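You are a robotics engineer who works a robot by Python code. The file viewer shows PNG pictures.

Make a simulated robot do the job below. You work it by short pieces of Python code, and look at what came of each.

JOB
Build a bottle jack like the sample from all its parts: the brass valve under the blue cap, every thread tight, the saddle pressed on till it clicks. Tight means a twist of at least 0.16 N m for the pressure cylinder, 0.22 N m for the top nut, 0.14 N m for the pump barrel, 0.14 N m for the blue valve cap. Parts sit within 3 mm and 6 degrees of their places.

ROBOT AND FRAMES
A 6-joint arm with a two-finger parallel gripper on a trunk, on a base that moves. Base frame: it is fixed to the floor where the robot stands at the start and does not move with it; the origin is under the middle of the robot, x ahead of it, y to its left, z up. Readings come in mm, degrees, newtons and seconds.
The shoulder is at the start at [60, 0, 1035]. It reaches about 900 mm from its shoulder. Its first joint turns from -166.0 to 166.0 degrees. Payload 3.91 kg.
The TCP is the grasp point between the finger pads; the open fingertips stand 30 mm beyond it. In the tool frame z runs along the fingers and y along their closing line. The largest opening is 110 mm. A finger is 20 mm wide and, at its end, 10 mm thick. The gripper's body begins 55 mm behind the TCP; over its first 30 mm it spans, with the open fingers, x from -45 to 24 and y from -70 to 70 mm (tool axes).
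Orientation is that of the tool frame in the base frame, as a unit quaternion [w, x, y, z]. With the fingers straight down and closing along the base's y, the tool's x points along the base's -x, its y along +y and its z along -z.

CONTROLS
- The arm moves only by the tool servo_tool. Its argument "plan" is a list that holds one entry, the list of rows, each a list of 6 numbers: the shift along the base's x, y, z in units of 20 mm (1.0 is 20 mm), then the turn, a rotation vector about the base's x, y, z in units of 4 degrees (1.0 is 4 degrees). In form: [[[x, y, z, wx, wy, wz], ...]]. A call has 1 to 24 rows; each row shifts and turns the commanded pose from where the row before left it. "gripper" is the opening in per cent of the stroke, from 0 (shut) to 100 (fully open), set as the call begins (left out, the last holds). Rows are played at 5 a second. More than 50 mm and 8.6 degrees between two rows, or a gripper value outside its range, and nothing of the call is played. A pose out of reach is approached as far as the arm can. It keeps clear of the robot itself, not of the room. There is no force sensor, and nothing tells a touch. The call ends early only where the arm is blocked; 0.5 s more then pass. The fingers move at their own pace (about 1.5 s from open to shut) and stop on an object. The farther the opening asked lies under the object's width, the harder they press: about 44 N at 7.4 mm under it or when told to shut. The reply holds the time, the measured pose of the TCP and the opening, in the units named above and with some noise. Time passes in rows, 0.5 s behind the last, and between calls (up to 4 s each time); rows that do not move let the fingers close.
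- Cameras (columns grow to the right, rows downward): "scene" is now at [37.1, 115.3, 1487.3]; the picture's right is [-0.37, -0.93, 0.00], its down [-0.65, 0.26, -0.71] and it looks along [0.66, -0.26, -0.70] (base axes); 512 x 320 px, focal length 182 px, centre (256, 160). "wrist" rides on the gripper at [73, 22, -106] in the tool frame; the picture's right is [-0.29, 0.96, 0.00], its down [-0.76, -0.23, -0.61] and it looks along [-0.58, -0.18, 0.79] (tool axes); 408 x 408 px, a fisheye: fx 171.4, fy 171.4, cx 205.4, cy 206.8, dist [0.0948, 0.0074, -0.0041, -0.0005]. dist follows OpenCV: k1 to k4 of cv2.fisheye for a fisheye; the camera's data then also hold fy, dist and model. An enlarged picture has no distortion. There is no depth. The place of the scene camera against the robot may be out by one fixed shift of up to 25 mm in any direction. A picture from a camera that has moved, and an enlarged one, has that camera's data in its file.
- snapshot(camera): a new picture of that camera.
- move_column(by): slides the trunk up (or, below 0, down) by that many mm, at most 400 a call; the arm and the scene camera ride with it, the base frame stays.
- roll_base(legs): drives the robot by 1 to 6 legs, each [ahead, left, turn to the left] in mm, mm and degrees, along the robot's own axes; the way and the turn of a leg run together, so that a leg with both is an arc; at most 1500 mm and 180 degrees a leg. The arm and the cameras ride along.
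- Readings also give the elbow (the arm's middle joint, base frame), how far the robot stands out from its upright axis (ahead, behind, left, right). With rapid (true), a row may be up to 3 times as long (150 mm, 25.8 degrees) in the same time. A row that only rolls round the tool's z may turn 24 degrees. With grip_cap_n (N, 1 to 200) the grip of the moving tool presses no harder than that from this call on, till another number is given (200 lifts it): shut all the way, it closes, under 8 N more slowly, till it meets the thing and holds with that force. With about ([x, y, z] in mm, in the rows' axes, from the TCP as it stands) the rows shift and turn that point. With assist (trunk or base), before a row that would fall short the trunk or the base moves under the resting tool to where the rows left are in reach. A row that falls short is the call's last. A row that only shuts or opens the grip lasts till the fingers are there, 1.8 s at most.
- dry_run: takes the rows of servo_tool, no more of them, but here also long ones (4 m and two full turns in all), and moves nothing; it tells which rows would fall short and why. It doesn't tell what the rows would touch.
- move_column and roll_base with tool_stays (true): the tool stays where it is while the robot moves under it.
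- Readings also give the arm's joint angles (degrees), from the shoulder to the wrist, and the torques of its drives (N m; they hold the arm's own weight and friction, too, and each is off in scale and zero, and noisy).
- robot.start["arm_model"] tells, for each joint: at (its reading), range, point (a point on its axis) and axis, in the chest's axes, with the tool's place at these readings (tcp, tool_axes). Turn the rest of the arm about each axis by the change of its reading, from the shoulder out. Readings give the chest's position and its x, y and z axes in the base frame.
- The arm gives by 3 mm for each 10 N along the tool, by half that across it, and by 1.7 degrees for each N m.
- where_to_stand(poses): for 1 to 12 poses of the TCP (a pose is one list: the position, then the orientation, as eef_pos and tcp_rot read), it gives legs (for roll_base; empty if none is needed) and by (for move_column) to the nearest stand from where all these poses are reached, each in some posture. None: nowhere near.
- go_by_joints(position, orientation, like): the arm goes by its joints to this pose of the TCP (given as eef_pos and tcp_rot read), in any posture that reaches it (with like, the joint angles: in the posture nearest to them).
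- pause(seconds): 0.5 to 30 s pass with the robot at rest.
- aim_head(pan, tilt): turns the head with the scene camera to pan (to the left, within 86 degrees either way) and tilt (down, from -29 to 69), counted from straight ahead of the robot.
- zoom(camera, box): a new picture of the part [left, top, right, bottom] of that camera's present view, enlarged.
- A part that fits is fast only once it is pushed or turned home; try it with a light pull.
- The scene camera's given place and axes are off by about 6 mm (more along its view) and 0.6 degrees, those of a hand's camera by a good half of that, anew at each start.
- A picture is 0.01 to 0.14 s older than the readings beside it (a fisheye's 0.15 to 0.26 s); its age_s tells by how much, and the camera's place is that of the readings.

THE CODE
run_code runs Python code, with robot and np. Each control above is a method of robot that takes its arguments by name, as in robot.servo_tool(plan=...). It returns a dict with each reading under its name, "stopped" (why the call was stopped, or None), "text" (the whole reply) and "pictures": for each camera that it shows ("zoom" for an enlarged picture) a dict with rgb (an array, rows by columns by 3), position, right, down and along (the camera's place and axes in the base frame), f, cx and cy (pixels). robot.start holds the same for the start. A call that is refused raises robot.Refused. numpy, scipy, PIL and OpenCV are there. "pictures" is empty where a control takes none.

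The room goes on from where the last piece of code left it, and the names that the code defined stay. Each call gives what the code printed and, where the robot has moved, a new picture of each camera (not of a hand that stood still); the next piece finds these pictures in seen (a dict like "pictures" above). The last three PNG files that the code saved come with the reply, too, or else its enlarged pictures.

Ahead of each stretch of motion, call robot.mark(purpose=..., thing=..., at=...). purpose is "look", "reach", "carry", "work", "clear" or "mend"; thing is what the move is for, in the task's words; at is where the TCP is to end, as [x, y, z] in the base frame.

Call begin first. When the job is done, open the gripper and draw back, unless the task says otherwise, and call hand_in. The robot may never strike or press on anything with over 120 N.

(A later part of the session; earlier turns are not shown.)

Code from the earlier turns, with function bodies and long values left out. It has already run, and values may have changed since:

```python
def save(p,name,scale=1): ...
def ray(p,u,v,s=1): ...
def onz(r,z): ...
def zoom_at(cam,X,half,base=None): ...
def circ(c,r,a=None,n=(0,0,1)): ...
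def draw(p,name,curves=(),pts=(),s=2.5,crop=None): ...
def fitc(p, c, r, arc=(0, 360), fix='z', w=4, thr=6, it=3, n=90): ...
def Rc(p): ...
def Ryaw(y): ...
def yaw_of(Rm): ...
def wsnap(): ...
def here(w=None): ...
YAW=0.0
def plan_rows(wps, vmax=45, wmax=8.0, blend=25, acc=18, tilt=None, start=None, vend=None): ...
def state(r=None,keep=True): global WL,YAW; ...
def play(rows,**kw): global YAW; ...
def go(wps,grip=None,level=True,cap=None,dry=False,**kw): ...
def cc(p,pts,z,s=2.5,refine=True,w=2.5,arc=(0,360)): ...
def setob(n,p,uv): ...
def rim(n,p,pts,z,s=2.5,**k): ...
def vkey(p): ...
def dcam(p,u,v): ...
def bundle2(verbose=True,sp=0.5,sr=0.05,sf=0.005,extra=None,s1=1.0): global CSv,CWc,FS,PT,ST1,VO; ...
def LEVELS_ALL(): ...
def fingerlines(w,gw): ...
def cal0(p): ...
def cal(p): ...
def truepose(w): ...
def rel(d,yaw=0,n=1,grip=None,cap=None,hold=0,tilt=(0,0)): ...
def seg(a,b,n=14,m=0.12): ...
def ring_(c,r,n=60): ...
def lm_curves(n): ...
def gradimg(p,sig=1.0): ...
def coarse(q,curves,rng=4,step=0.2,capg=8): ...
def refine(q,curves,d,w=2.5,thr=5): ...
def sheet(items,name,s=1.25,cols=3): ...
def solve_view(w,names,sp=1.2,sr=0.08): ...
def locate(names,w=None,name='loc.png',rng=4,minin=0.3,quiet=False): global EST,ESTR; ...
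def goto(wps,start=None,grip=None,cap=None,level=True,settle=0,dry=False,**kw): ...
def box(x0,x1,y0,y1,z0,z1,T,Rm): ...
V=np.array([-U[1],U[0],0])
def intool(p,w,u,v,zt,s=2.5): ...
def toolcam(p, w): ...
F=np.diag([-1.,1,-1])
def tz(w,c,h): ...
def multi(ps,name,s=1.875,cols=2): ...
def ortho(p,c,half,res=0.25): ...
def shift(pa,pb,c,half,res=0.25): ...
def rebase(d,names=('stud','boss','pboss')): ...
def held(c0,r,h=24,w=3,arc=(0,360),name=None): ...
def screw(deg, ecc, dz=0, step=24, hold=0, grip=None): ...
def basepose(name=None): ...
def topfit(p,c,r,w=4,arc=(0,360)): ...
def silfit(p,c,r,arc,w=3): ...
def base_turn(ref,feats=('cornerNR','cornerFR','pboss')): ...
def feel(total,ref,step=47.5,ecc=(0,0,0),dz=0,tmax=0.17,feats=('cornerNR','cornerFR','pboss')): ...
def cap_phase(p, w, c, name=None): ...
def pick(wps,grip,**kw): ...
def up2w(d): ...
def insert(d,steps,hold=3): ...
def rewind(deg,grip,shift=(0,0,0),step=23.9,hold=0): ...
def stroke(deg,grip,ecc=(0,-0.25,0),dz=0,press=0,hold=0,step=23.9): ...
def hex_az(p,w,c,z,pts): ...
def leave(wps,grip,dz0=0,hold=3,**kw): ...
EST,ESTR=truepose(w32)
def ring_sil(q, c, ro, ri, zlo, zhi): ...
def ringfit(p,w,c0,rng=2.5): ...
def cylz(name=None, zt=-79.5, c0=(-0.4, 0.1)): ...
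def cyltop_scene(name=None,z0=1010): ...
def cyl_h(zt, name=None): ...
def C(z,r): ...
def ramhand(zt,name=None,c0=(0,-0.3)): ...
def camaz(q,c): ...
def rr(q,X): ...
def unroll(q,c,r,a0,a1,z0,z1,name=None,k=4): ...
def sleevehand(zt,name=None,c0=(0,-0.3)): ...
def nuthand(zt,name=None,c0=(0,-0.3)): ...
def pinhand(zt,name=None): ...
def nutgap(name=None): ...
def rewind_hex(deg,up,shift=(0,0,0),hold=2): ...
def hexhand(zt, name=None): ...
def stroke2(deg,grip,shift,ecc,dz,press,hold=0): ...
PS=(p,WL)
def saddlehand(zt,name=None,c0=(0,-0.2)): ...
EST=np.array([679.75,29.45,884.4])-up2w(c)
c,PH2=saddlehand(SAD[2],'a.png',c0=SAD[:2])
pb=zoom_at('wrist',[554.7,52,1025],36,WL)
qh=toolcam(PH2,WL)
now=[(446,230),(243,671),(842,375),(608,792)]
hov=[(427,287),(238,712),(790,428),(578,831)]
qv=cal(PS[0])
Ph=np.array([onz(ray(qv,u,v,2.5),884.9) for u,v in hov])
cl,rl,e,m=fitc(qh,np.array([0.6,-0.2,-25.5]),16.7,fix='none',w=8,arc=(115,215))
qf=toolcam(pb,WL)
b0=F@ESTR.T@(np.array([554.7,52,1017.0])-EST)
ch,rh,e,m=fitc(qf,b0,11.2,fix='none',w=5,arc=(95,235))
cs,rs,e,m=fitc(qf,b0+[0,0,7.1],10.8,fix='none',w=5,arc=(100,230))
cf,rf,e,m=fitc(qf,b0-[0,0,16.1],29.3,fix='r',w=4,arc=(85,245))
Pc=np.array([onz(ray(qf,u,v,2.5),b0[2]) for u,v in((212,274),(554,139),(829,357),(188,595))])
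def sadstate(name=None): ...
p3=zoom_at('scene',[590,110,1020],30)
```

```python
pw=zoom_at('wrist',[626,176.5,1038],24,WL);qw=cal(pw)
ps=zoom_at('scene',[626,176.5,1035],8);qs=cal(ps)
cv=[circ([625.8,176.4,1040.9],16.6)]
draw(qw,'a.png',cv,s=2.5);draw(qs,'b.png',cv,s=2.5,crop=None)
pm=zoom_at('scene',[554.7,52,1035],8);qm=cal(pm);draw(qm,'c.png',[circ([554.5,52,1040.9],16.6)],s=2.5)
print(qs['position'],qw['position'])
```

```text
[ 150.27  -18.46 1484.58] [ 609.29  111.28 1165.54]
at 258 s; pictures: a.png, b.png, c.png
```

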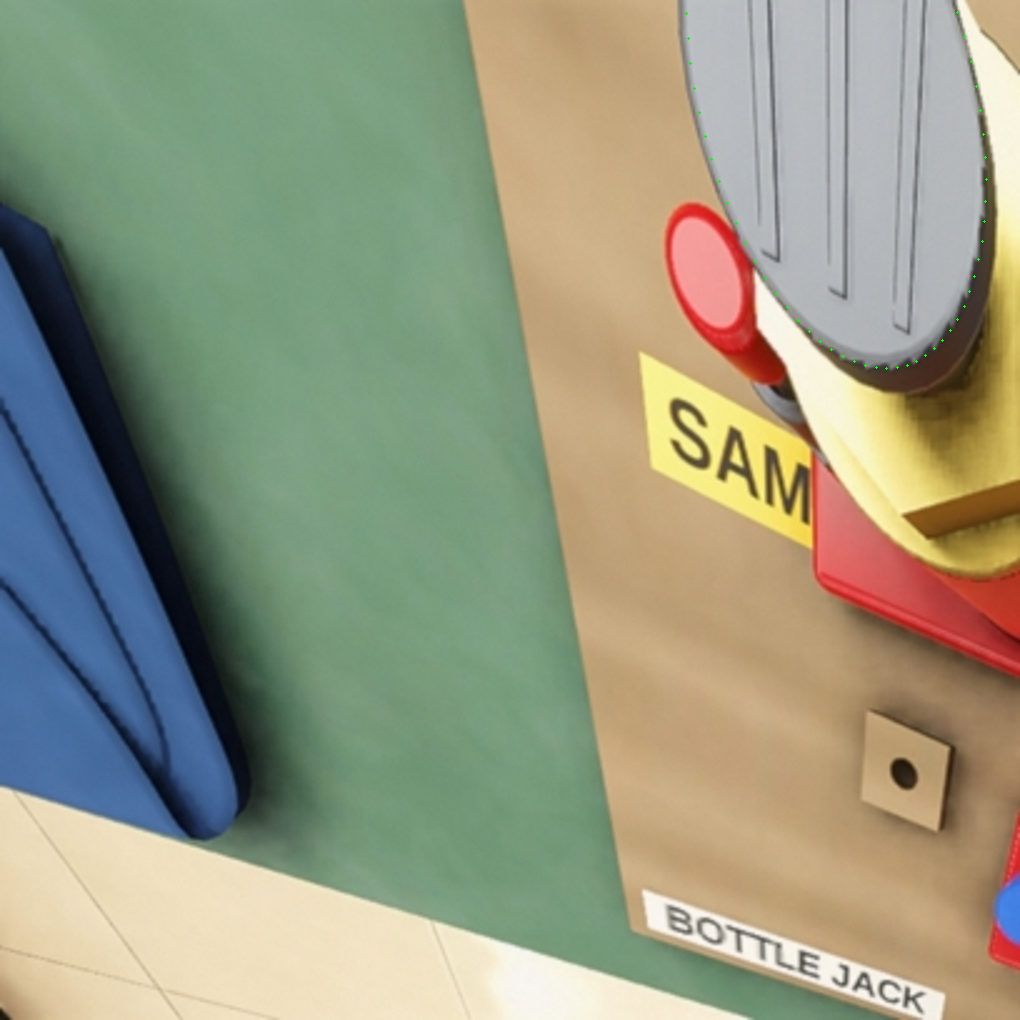

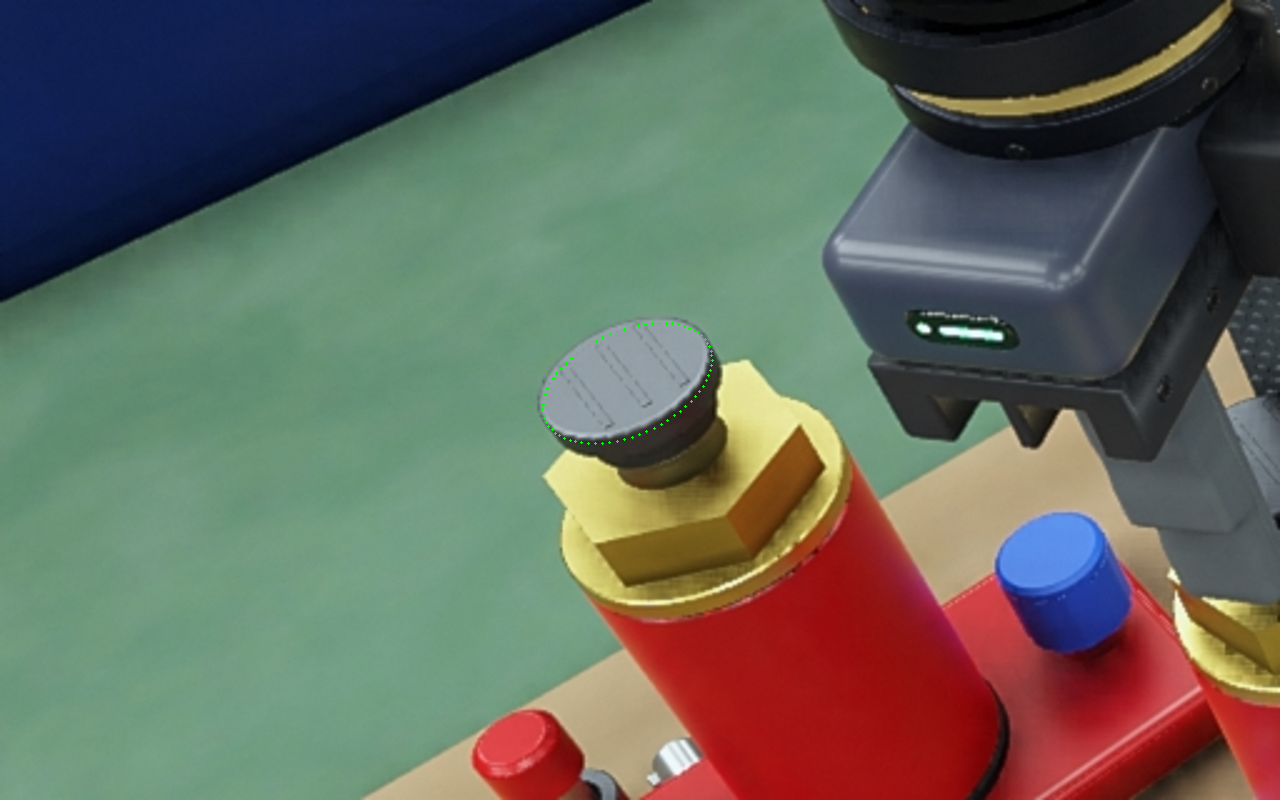

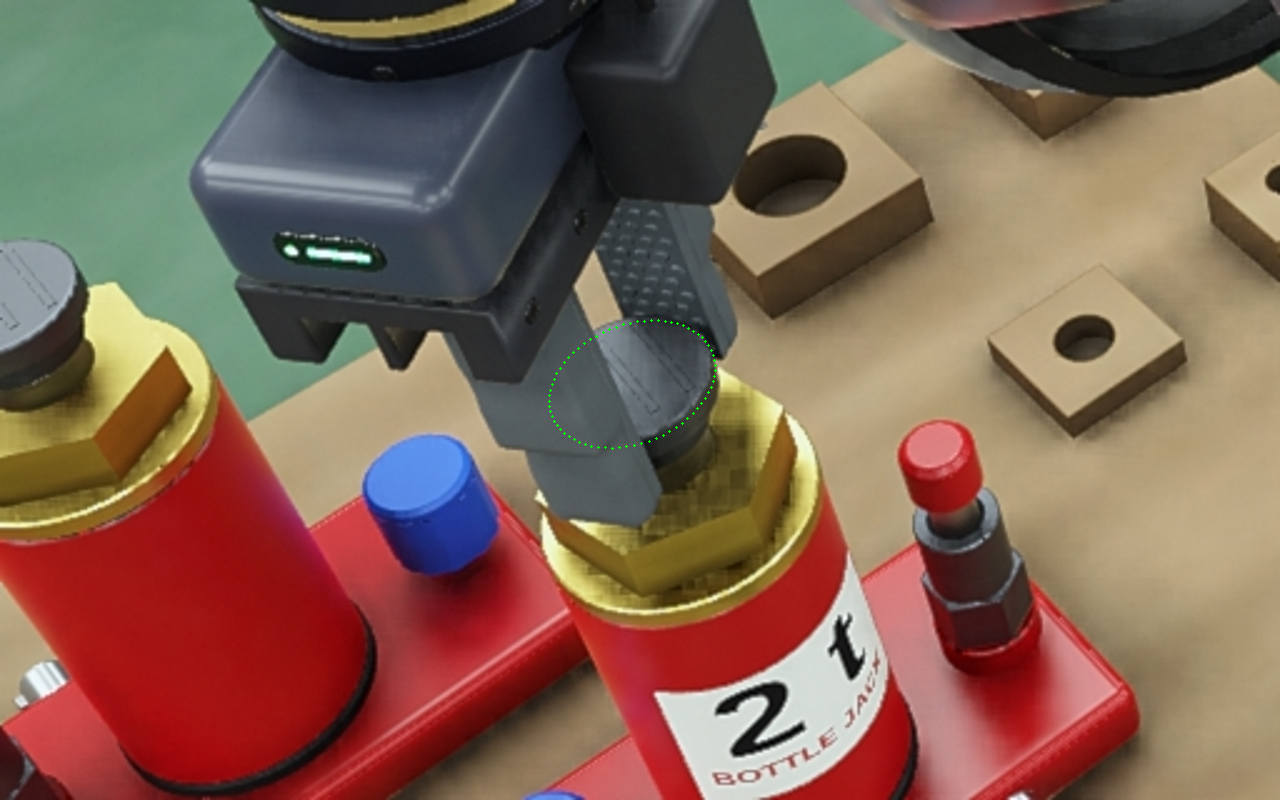

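```python
r=insert(np.zeros(3),[2.5,2],hold=0)
z_press=r['eef_pos'][2]
r=insert(np.zeros(3),[-5,-6,-4,-2.5,-2],hold=3)
sadstate('a.png')
p3=zoom_at('scene',[554.7,52,1035],8);save(p3,'c.png',2.5)
```

```text
t 258.7 stop None eef [553.6, 51.3, 1061.2] w 32.5 q [-27.8, 22.9, 0.0, 82.3, -0.1, 74.4, 146.7] tq [1.24, 1.72, -0.01, 3.05, 0.06, -0.4, 0.02] chest z 1034.7
   TCP [ 553.26   51.5  1059.31] yaw -118.80 tilt [-0.05 -0.36]
t 260.4 stop None eef [553.0, 53.1, 1063.4] w 32.5 q [-28.1, 22.7, 0.0, 82.0, -0.5, 75.4, 147.0] tq [0.3, -13.91, 0.06, -9.83, 0.86, -0.03, 0.0] chest z 1035.2
   TCP [ 551.68   52.47 1061.72] yaw -118.78 tilt [-0.49 -0.15]
   s cap [-0.1  -0.16] in 0.65; bhole [ 0.07 -0.09] in 1.00; vhole [0.14 0.24] in 1.00
   view offset [ 1.64  0.21 -1.17 -0.   -0.01  0.15] sd [0.41 0.39 0.33]
   TRUE TCP [ 553.5    52.53 1060.55] yaw -118.63 tilt [-0.49 -0.16]
   flange in hand [ -0.53   0.19 -59.72] 0.03
   rim bottom in hand [  0.25  -0.28 -25.5 ] 0.13
at 260 s; pictures: scene, wrist, a.png, c.png
```

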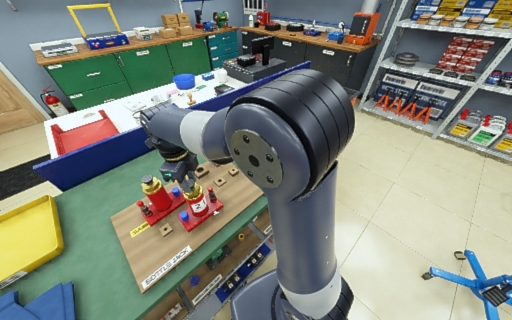

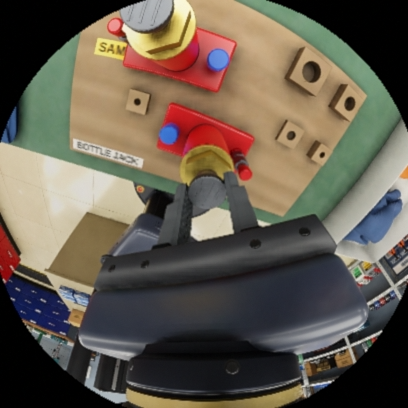

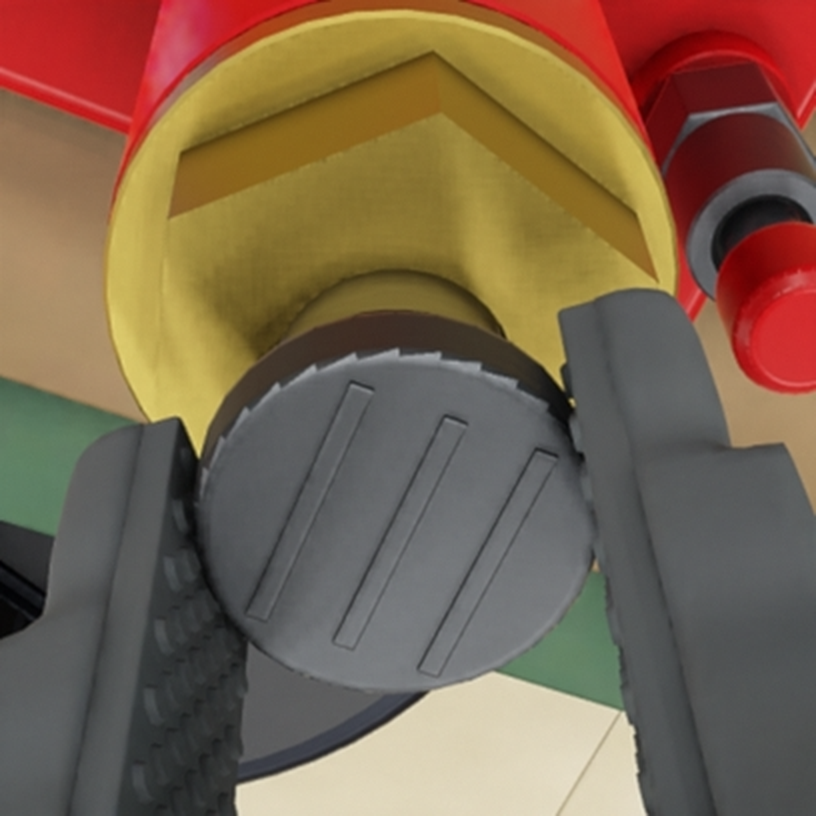

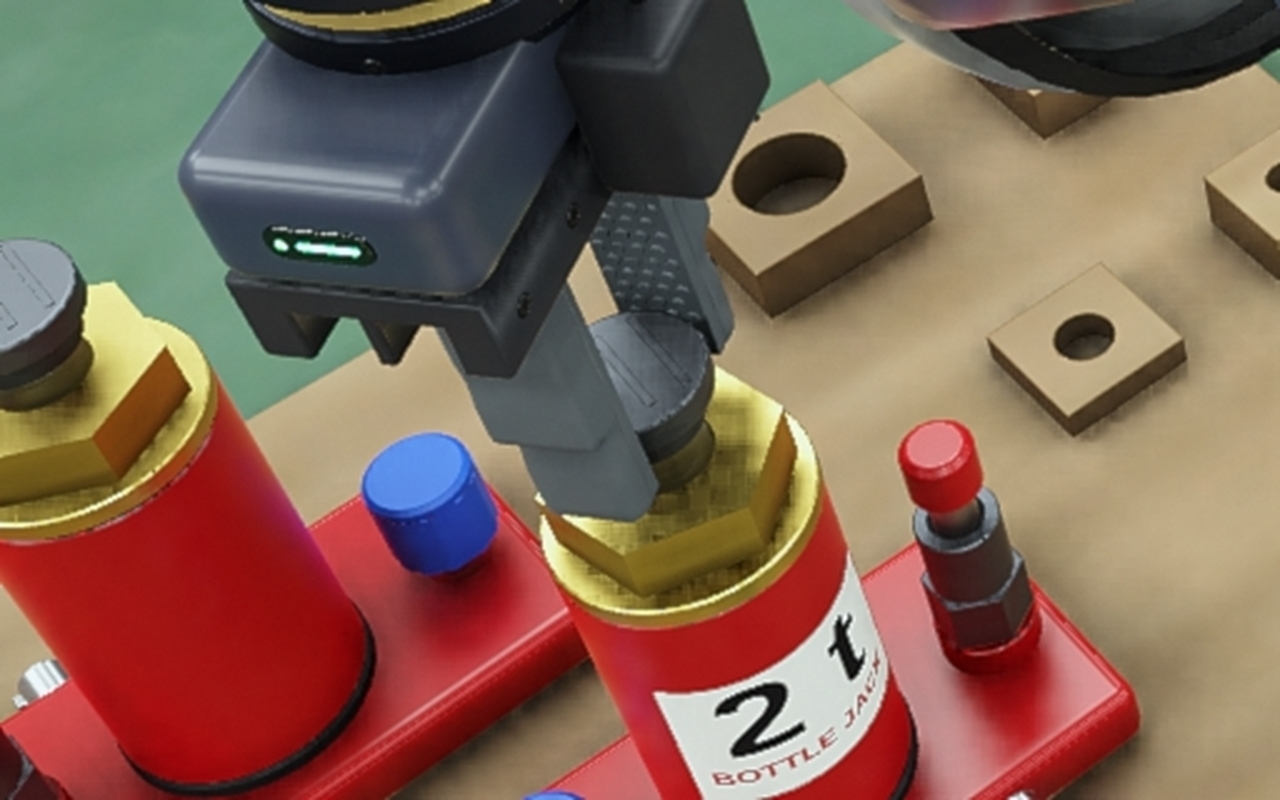

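```python
r=insert(np.array([0.45,-0.7,0]),[-1.5,-2],hold=3)
sadstate('a.png')
p3=zoom_at('scene',[554.7,52,1035],8);save(p3,'c.png',2.5)
```

```text
t 261.5 stop None eef [553.2, 52.9, 1067.3] w 32.5 q [-27.9, 22.5, 0.0, 81.3, -0.2, 76.3, 146.7] tq [1.49, -13.53, -0.13, -9.36, 0.17, -0.08, 0.02] chest z 1035.2
   TCP [ 552.94   52.35 1067.2 ] yaw -118.77 tilt [-0.23  0.1 ]
   s cap [-0.06 -0.23] in 0.68; bhole [-0.04 -0.08] in 1.00; vhole [0.06 0.26] in 1.00
   view offset [ 1.14 -0.2  -1.89 -0.03 -0.02  0.17] sd [0.42 0.44 0.35]
   TRUE TCP [ 554.3    51.93 1065.33] yaw -118.60 tilt [-0.26  0.07]
   flange in hand [ -0.53  -0.25 -64.07] 0.03
   rim bottom in hand [  0.25  -0.24 -25.5 ] 0.11
at 262 s; pictures: scene, wrist, a.png, c.png
```

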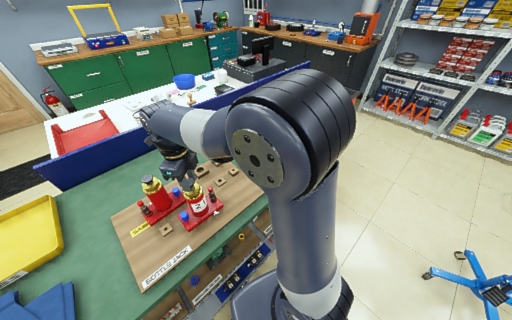

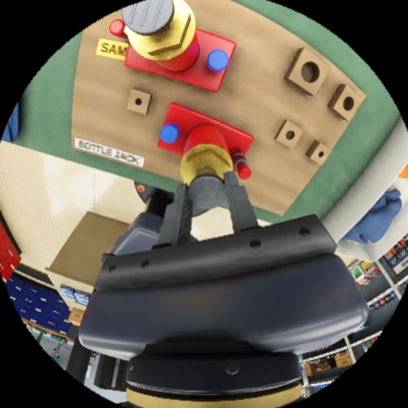

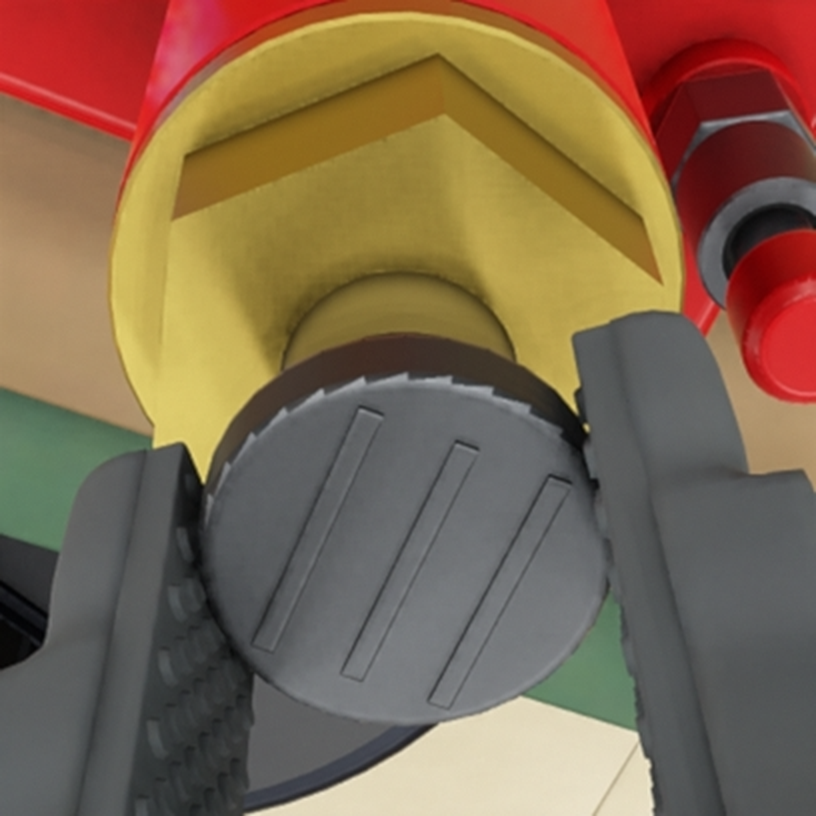

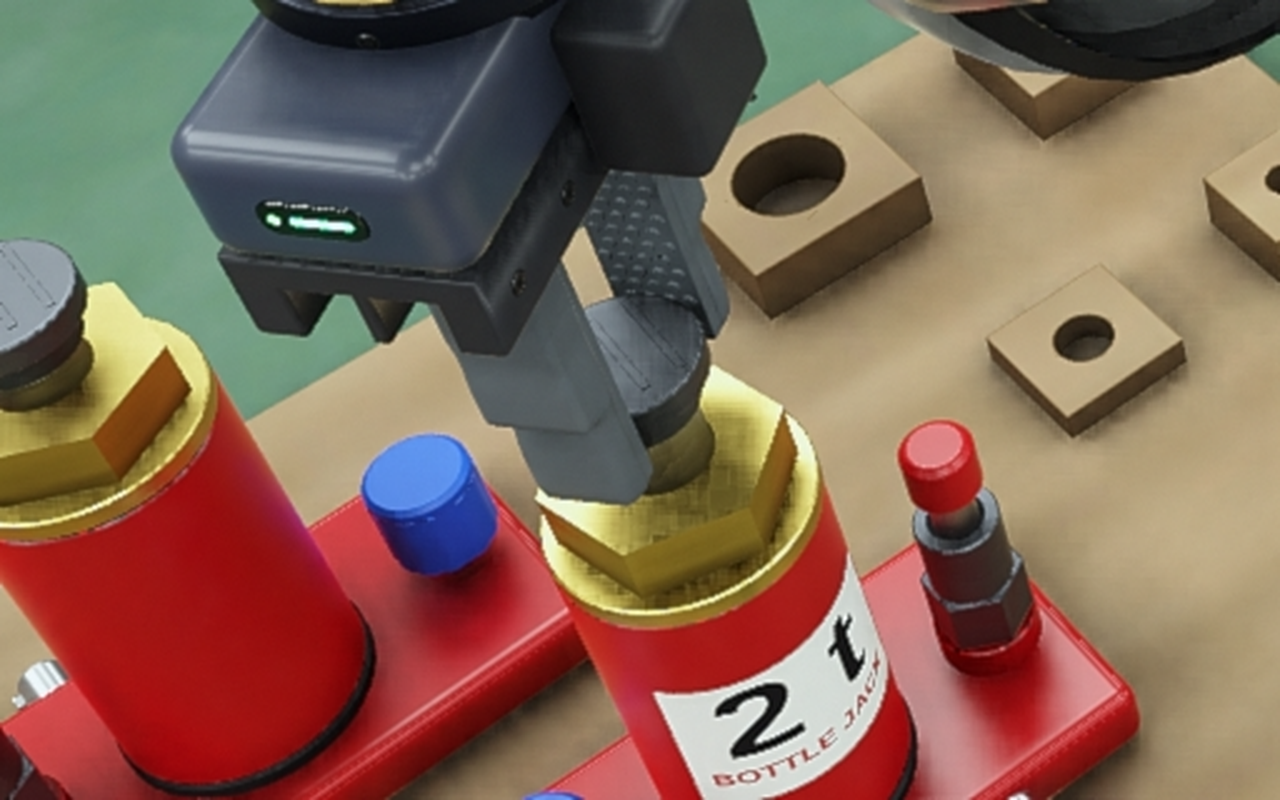

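```python
robot.mark(purpose='work',thing='saddle',at=[554.4,52,1058.6])
r=insert(np.zeros(3),[3,3,2],hold=0)
robot.mark(purpose='clear',thing='bottle jack',at=[520,-70,1150])
st=[554.3,51.9,1057.6]
pre=np.zeros((1,6))
rows=plan_rows([(554.3,51.9,1125,YAW),(520,-70,1150,YAW+10)],start=st+[YAW],blend=25,acc=14,vend=14)
r=play(np.vstack([pre,rows,np.zeros((3,6))]),gripper=70/1.1);state(r)
p3=zoom_at('scene',[590,112,955],80);save(p3,'a.png',2.5)
p4=zoom_at('scene',[590,112,1015],30);save(p4,'b.png',2.5)
pw=zoom_at('wrist',[590,112,960],120,WL);save(pw,'c.png',2.5)
```

```text
t 262.4 stop None eef [552.9, 51.9, 1061.4] w 32.5 q [-27.8, 22.9, 0.0, 82.0, -0.1, 75.2, 146.6] tq [1.49, -12.37, -0.09, -8.87, -0.06, -0.11, 0.08] chest z 1035.3
   TCP [ 553.15   51.76 1059.4 ] yaw -118.72 tilt [-0.2   0.12]
t 265.6 stop None eef [519.5, -71.3, 1154.0] w 69.6 q [-12.9, 7.8, 0.0, 84.1, -0.2, 88.0, 122.0] tq [1.3, -6.99, -0.05, -8.2, 0.09, 0.03, 0.06] chest z 1035.2
   TCP [ 517.99  -70.3  1152.38] yaw -109.03 tilt [-0.26 -0.13]
at 266 s; pictures: scene, wrist, a.png, b.png, c.png
```

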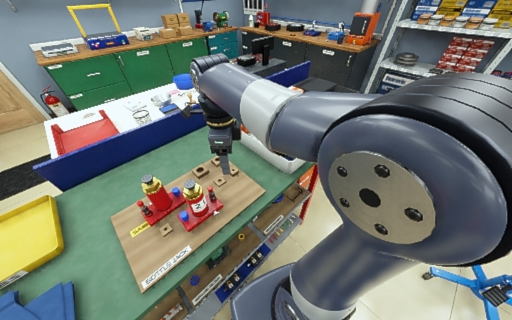

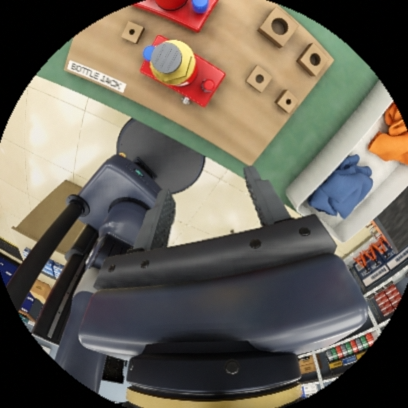

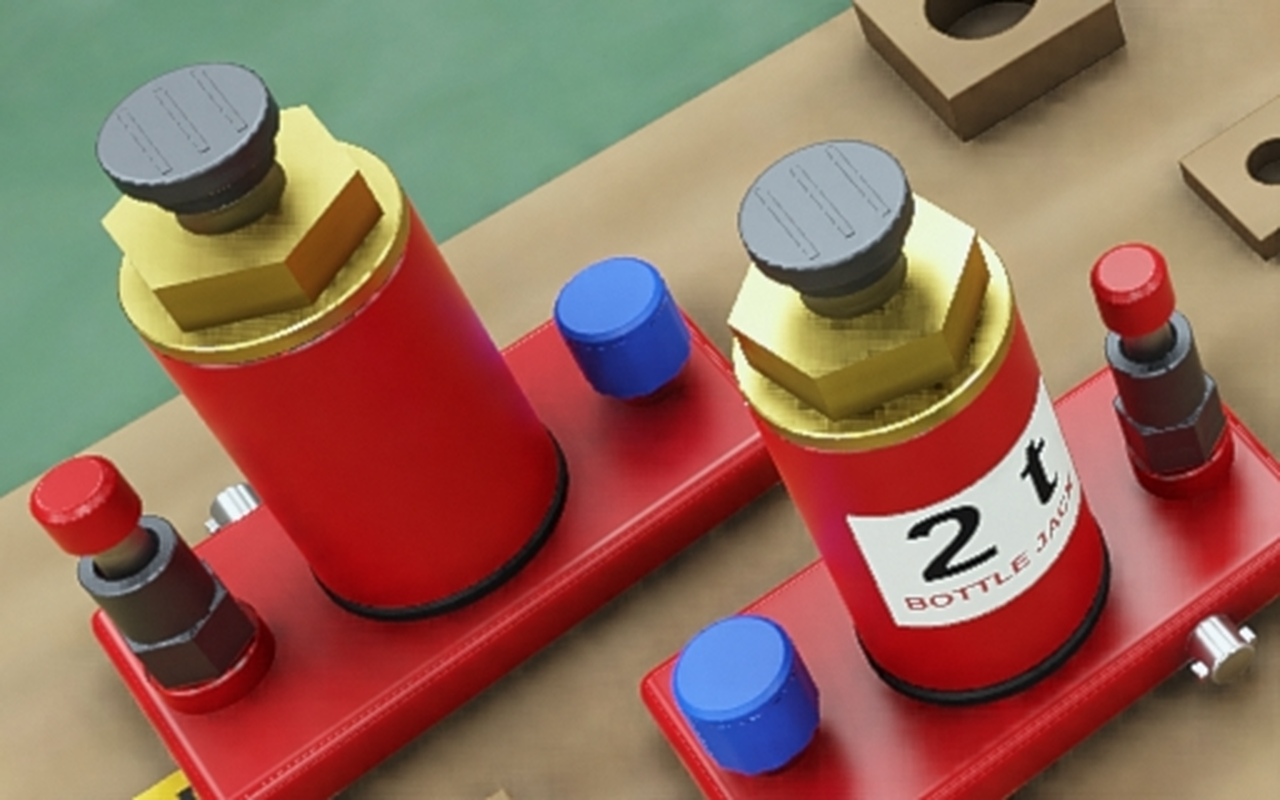

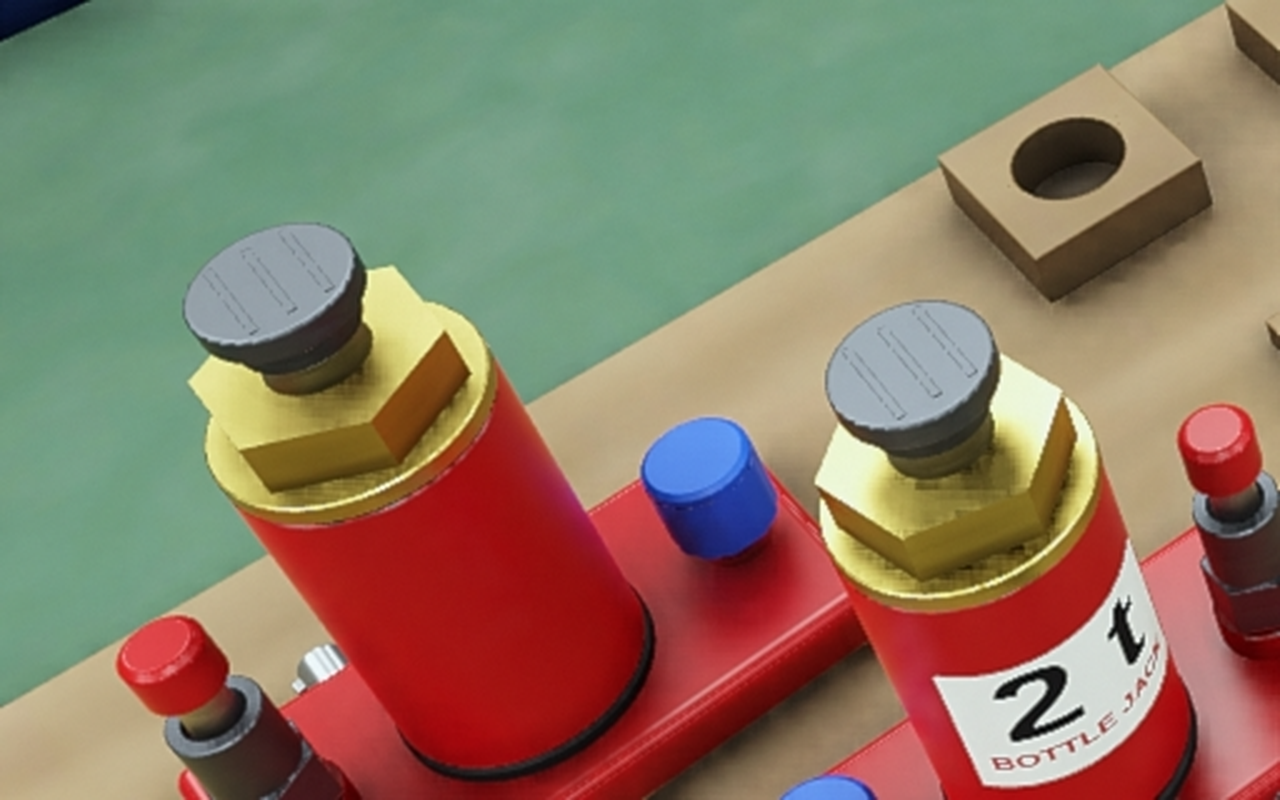

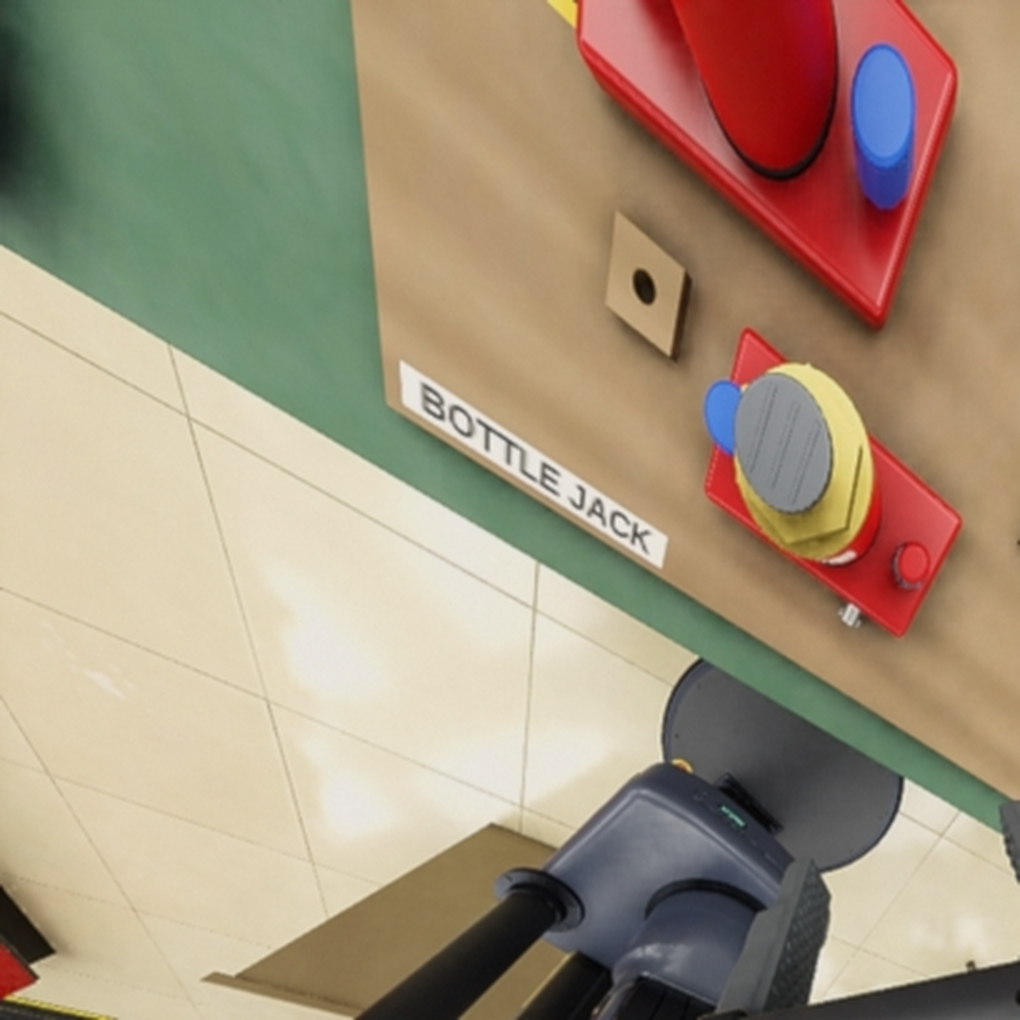

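```python
q=cal(p3)
def height(q,c,r,z0,arc=None):
    # fit the rim at height z0, then slide it along its ray to the given axis
    cv_=[circ([c[0],c[1],z0],r,None if arc is None else np.radians(np.linspace(*arc,70)))]
    d,sc=coarse(q,cv_,2.5,0.1);d,m,fr,E=refine(q,cv_,d);X=np.array([c[0],c[1],z0])+d
    o=q['position'];D=X-o;s=((np.array(c)-o[:2])@D[:2])/(D[:2]@D[:2]);Y=o+s*D
    return round(Y[2],1),round(float(np.linalg.norm(Y[:2]-c)),1),[C+d for C in cv_]
allc=[]
for nm,c0,sg in(('mine',(554.4,52.2),1),('sample',(626,176.4),-1)):
    a=camaz(q,np.array([c0[0],c0[1],900]))
    cf,_,e,m=fitc(q,np.array([c0[0],c0[1],896.5]),29.8,fix='none',w=3,arc=(a-70,a+70));c=cf[:2]
    out={}
    for k,cc0,r_,z0,arc in(('saddle',c,16.7,1041,(a+100,a+260)),('flange',c,29.3,1000.8,(a-90,a+90)),('cap',c+sg*57*V[:2],12.9,923.3,(a+100,a+260)),('plunger',c-sg*57*V[:2],7.9,966,(a+100,a+260))):
        z,off,cv_=height(q,np.array(cc0),r_,z0,arc);out[k]=(float(z),off);allc+=cv_
    print(nm,c,out)
draw(q,'a.png',allc,s=2.5)
pb=zoom_at('scene',[600,70,880],190);save(pb,'b.png',2.5)
save(robot.start['pictures']['scene'],'c.png',2.5)
```

```text
mine [554.94  52.51] {'saddle': (1041.1, 0.2), 'flange': (1000.5, 0.3), 'cap': (924.8, 0.3), 'plunger': (965.0, 0.3)}
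sample [626.08 176.45] {'saddle': (1042.0, 0.1), 'flange': (1001.1, 0.1), 'cap': (927.0, 0.5), 'plunger': (964.9, 0.0)}
at 266 s; pictures: a.png, b.png, c.png
```

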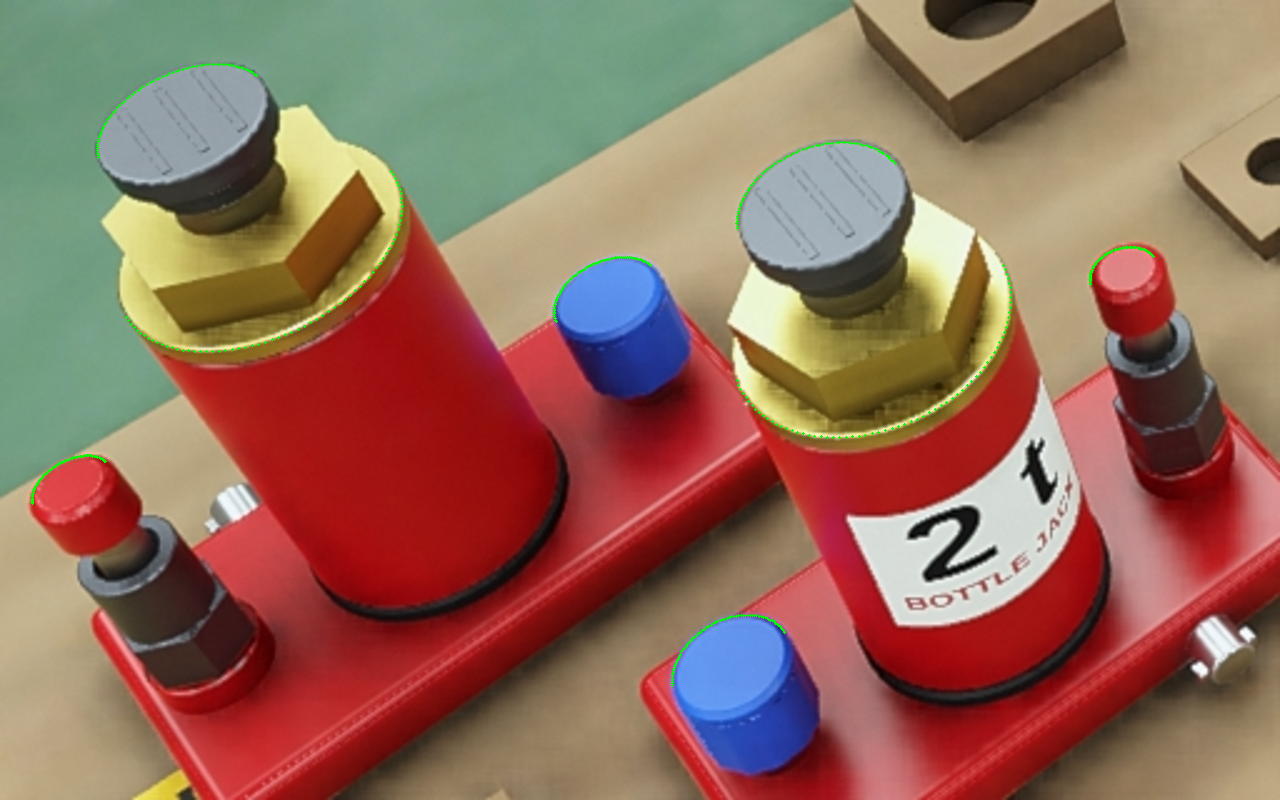

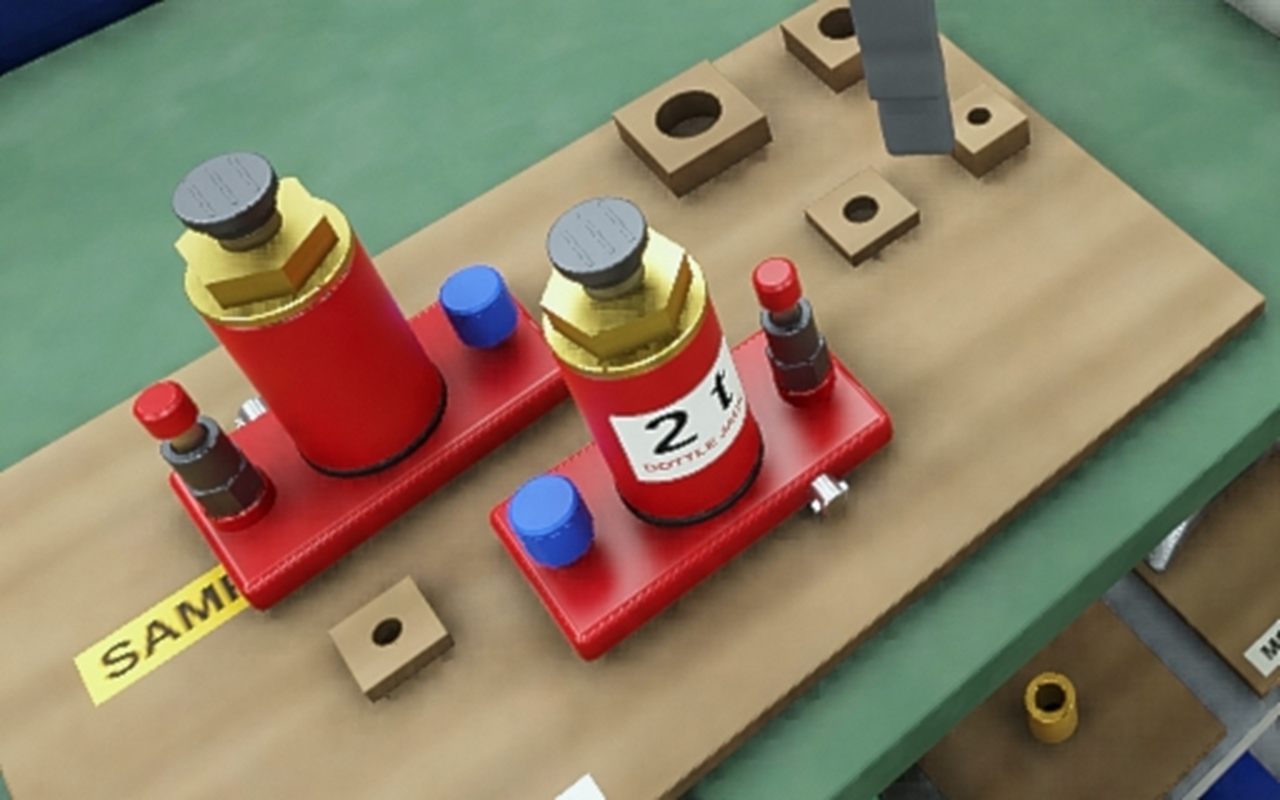

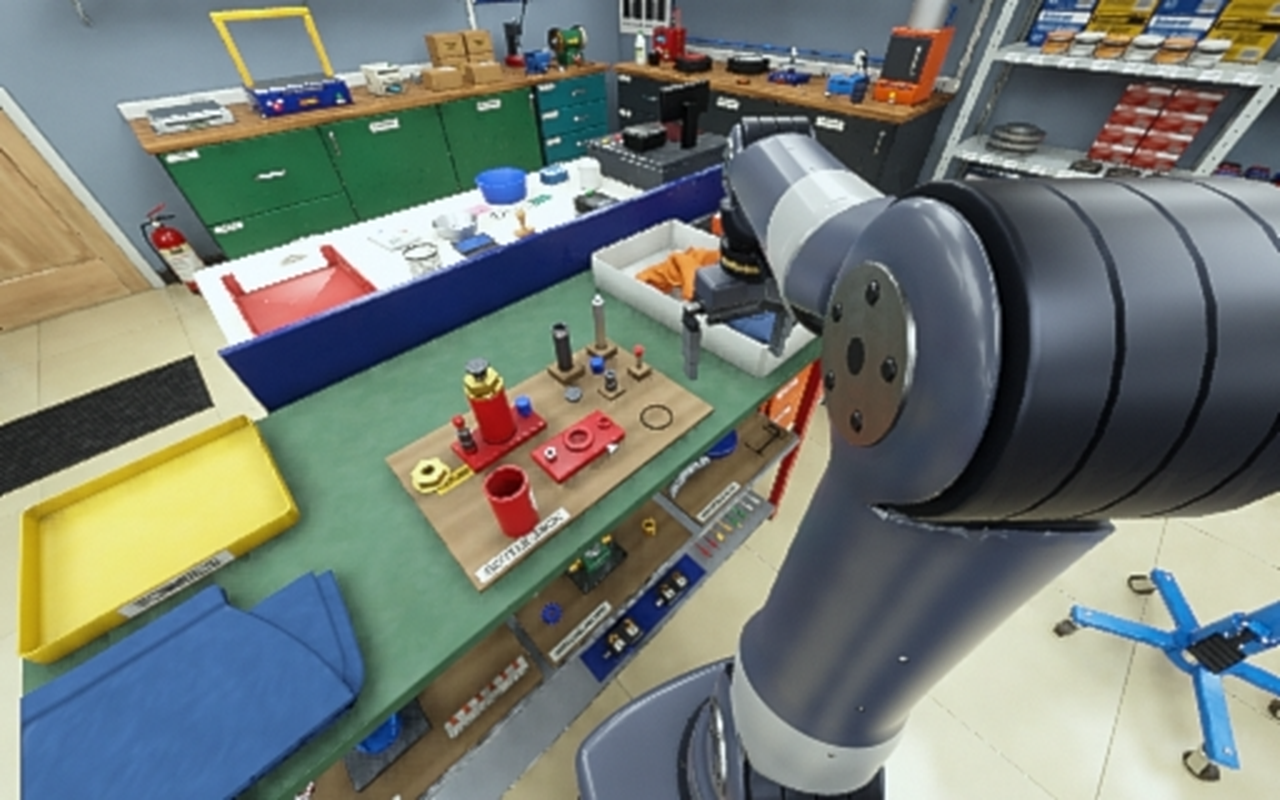

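Request:
hand_in()

```text
Handed in.
```

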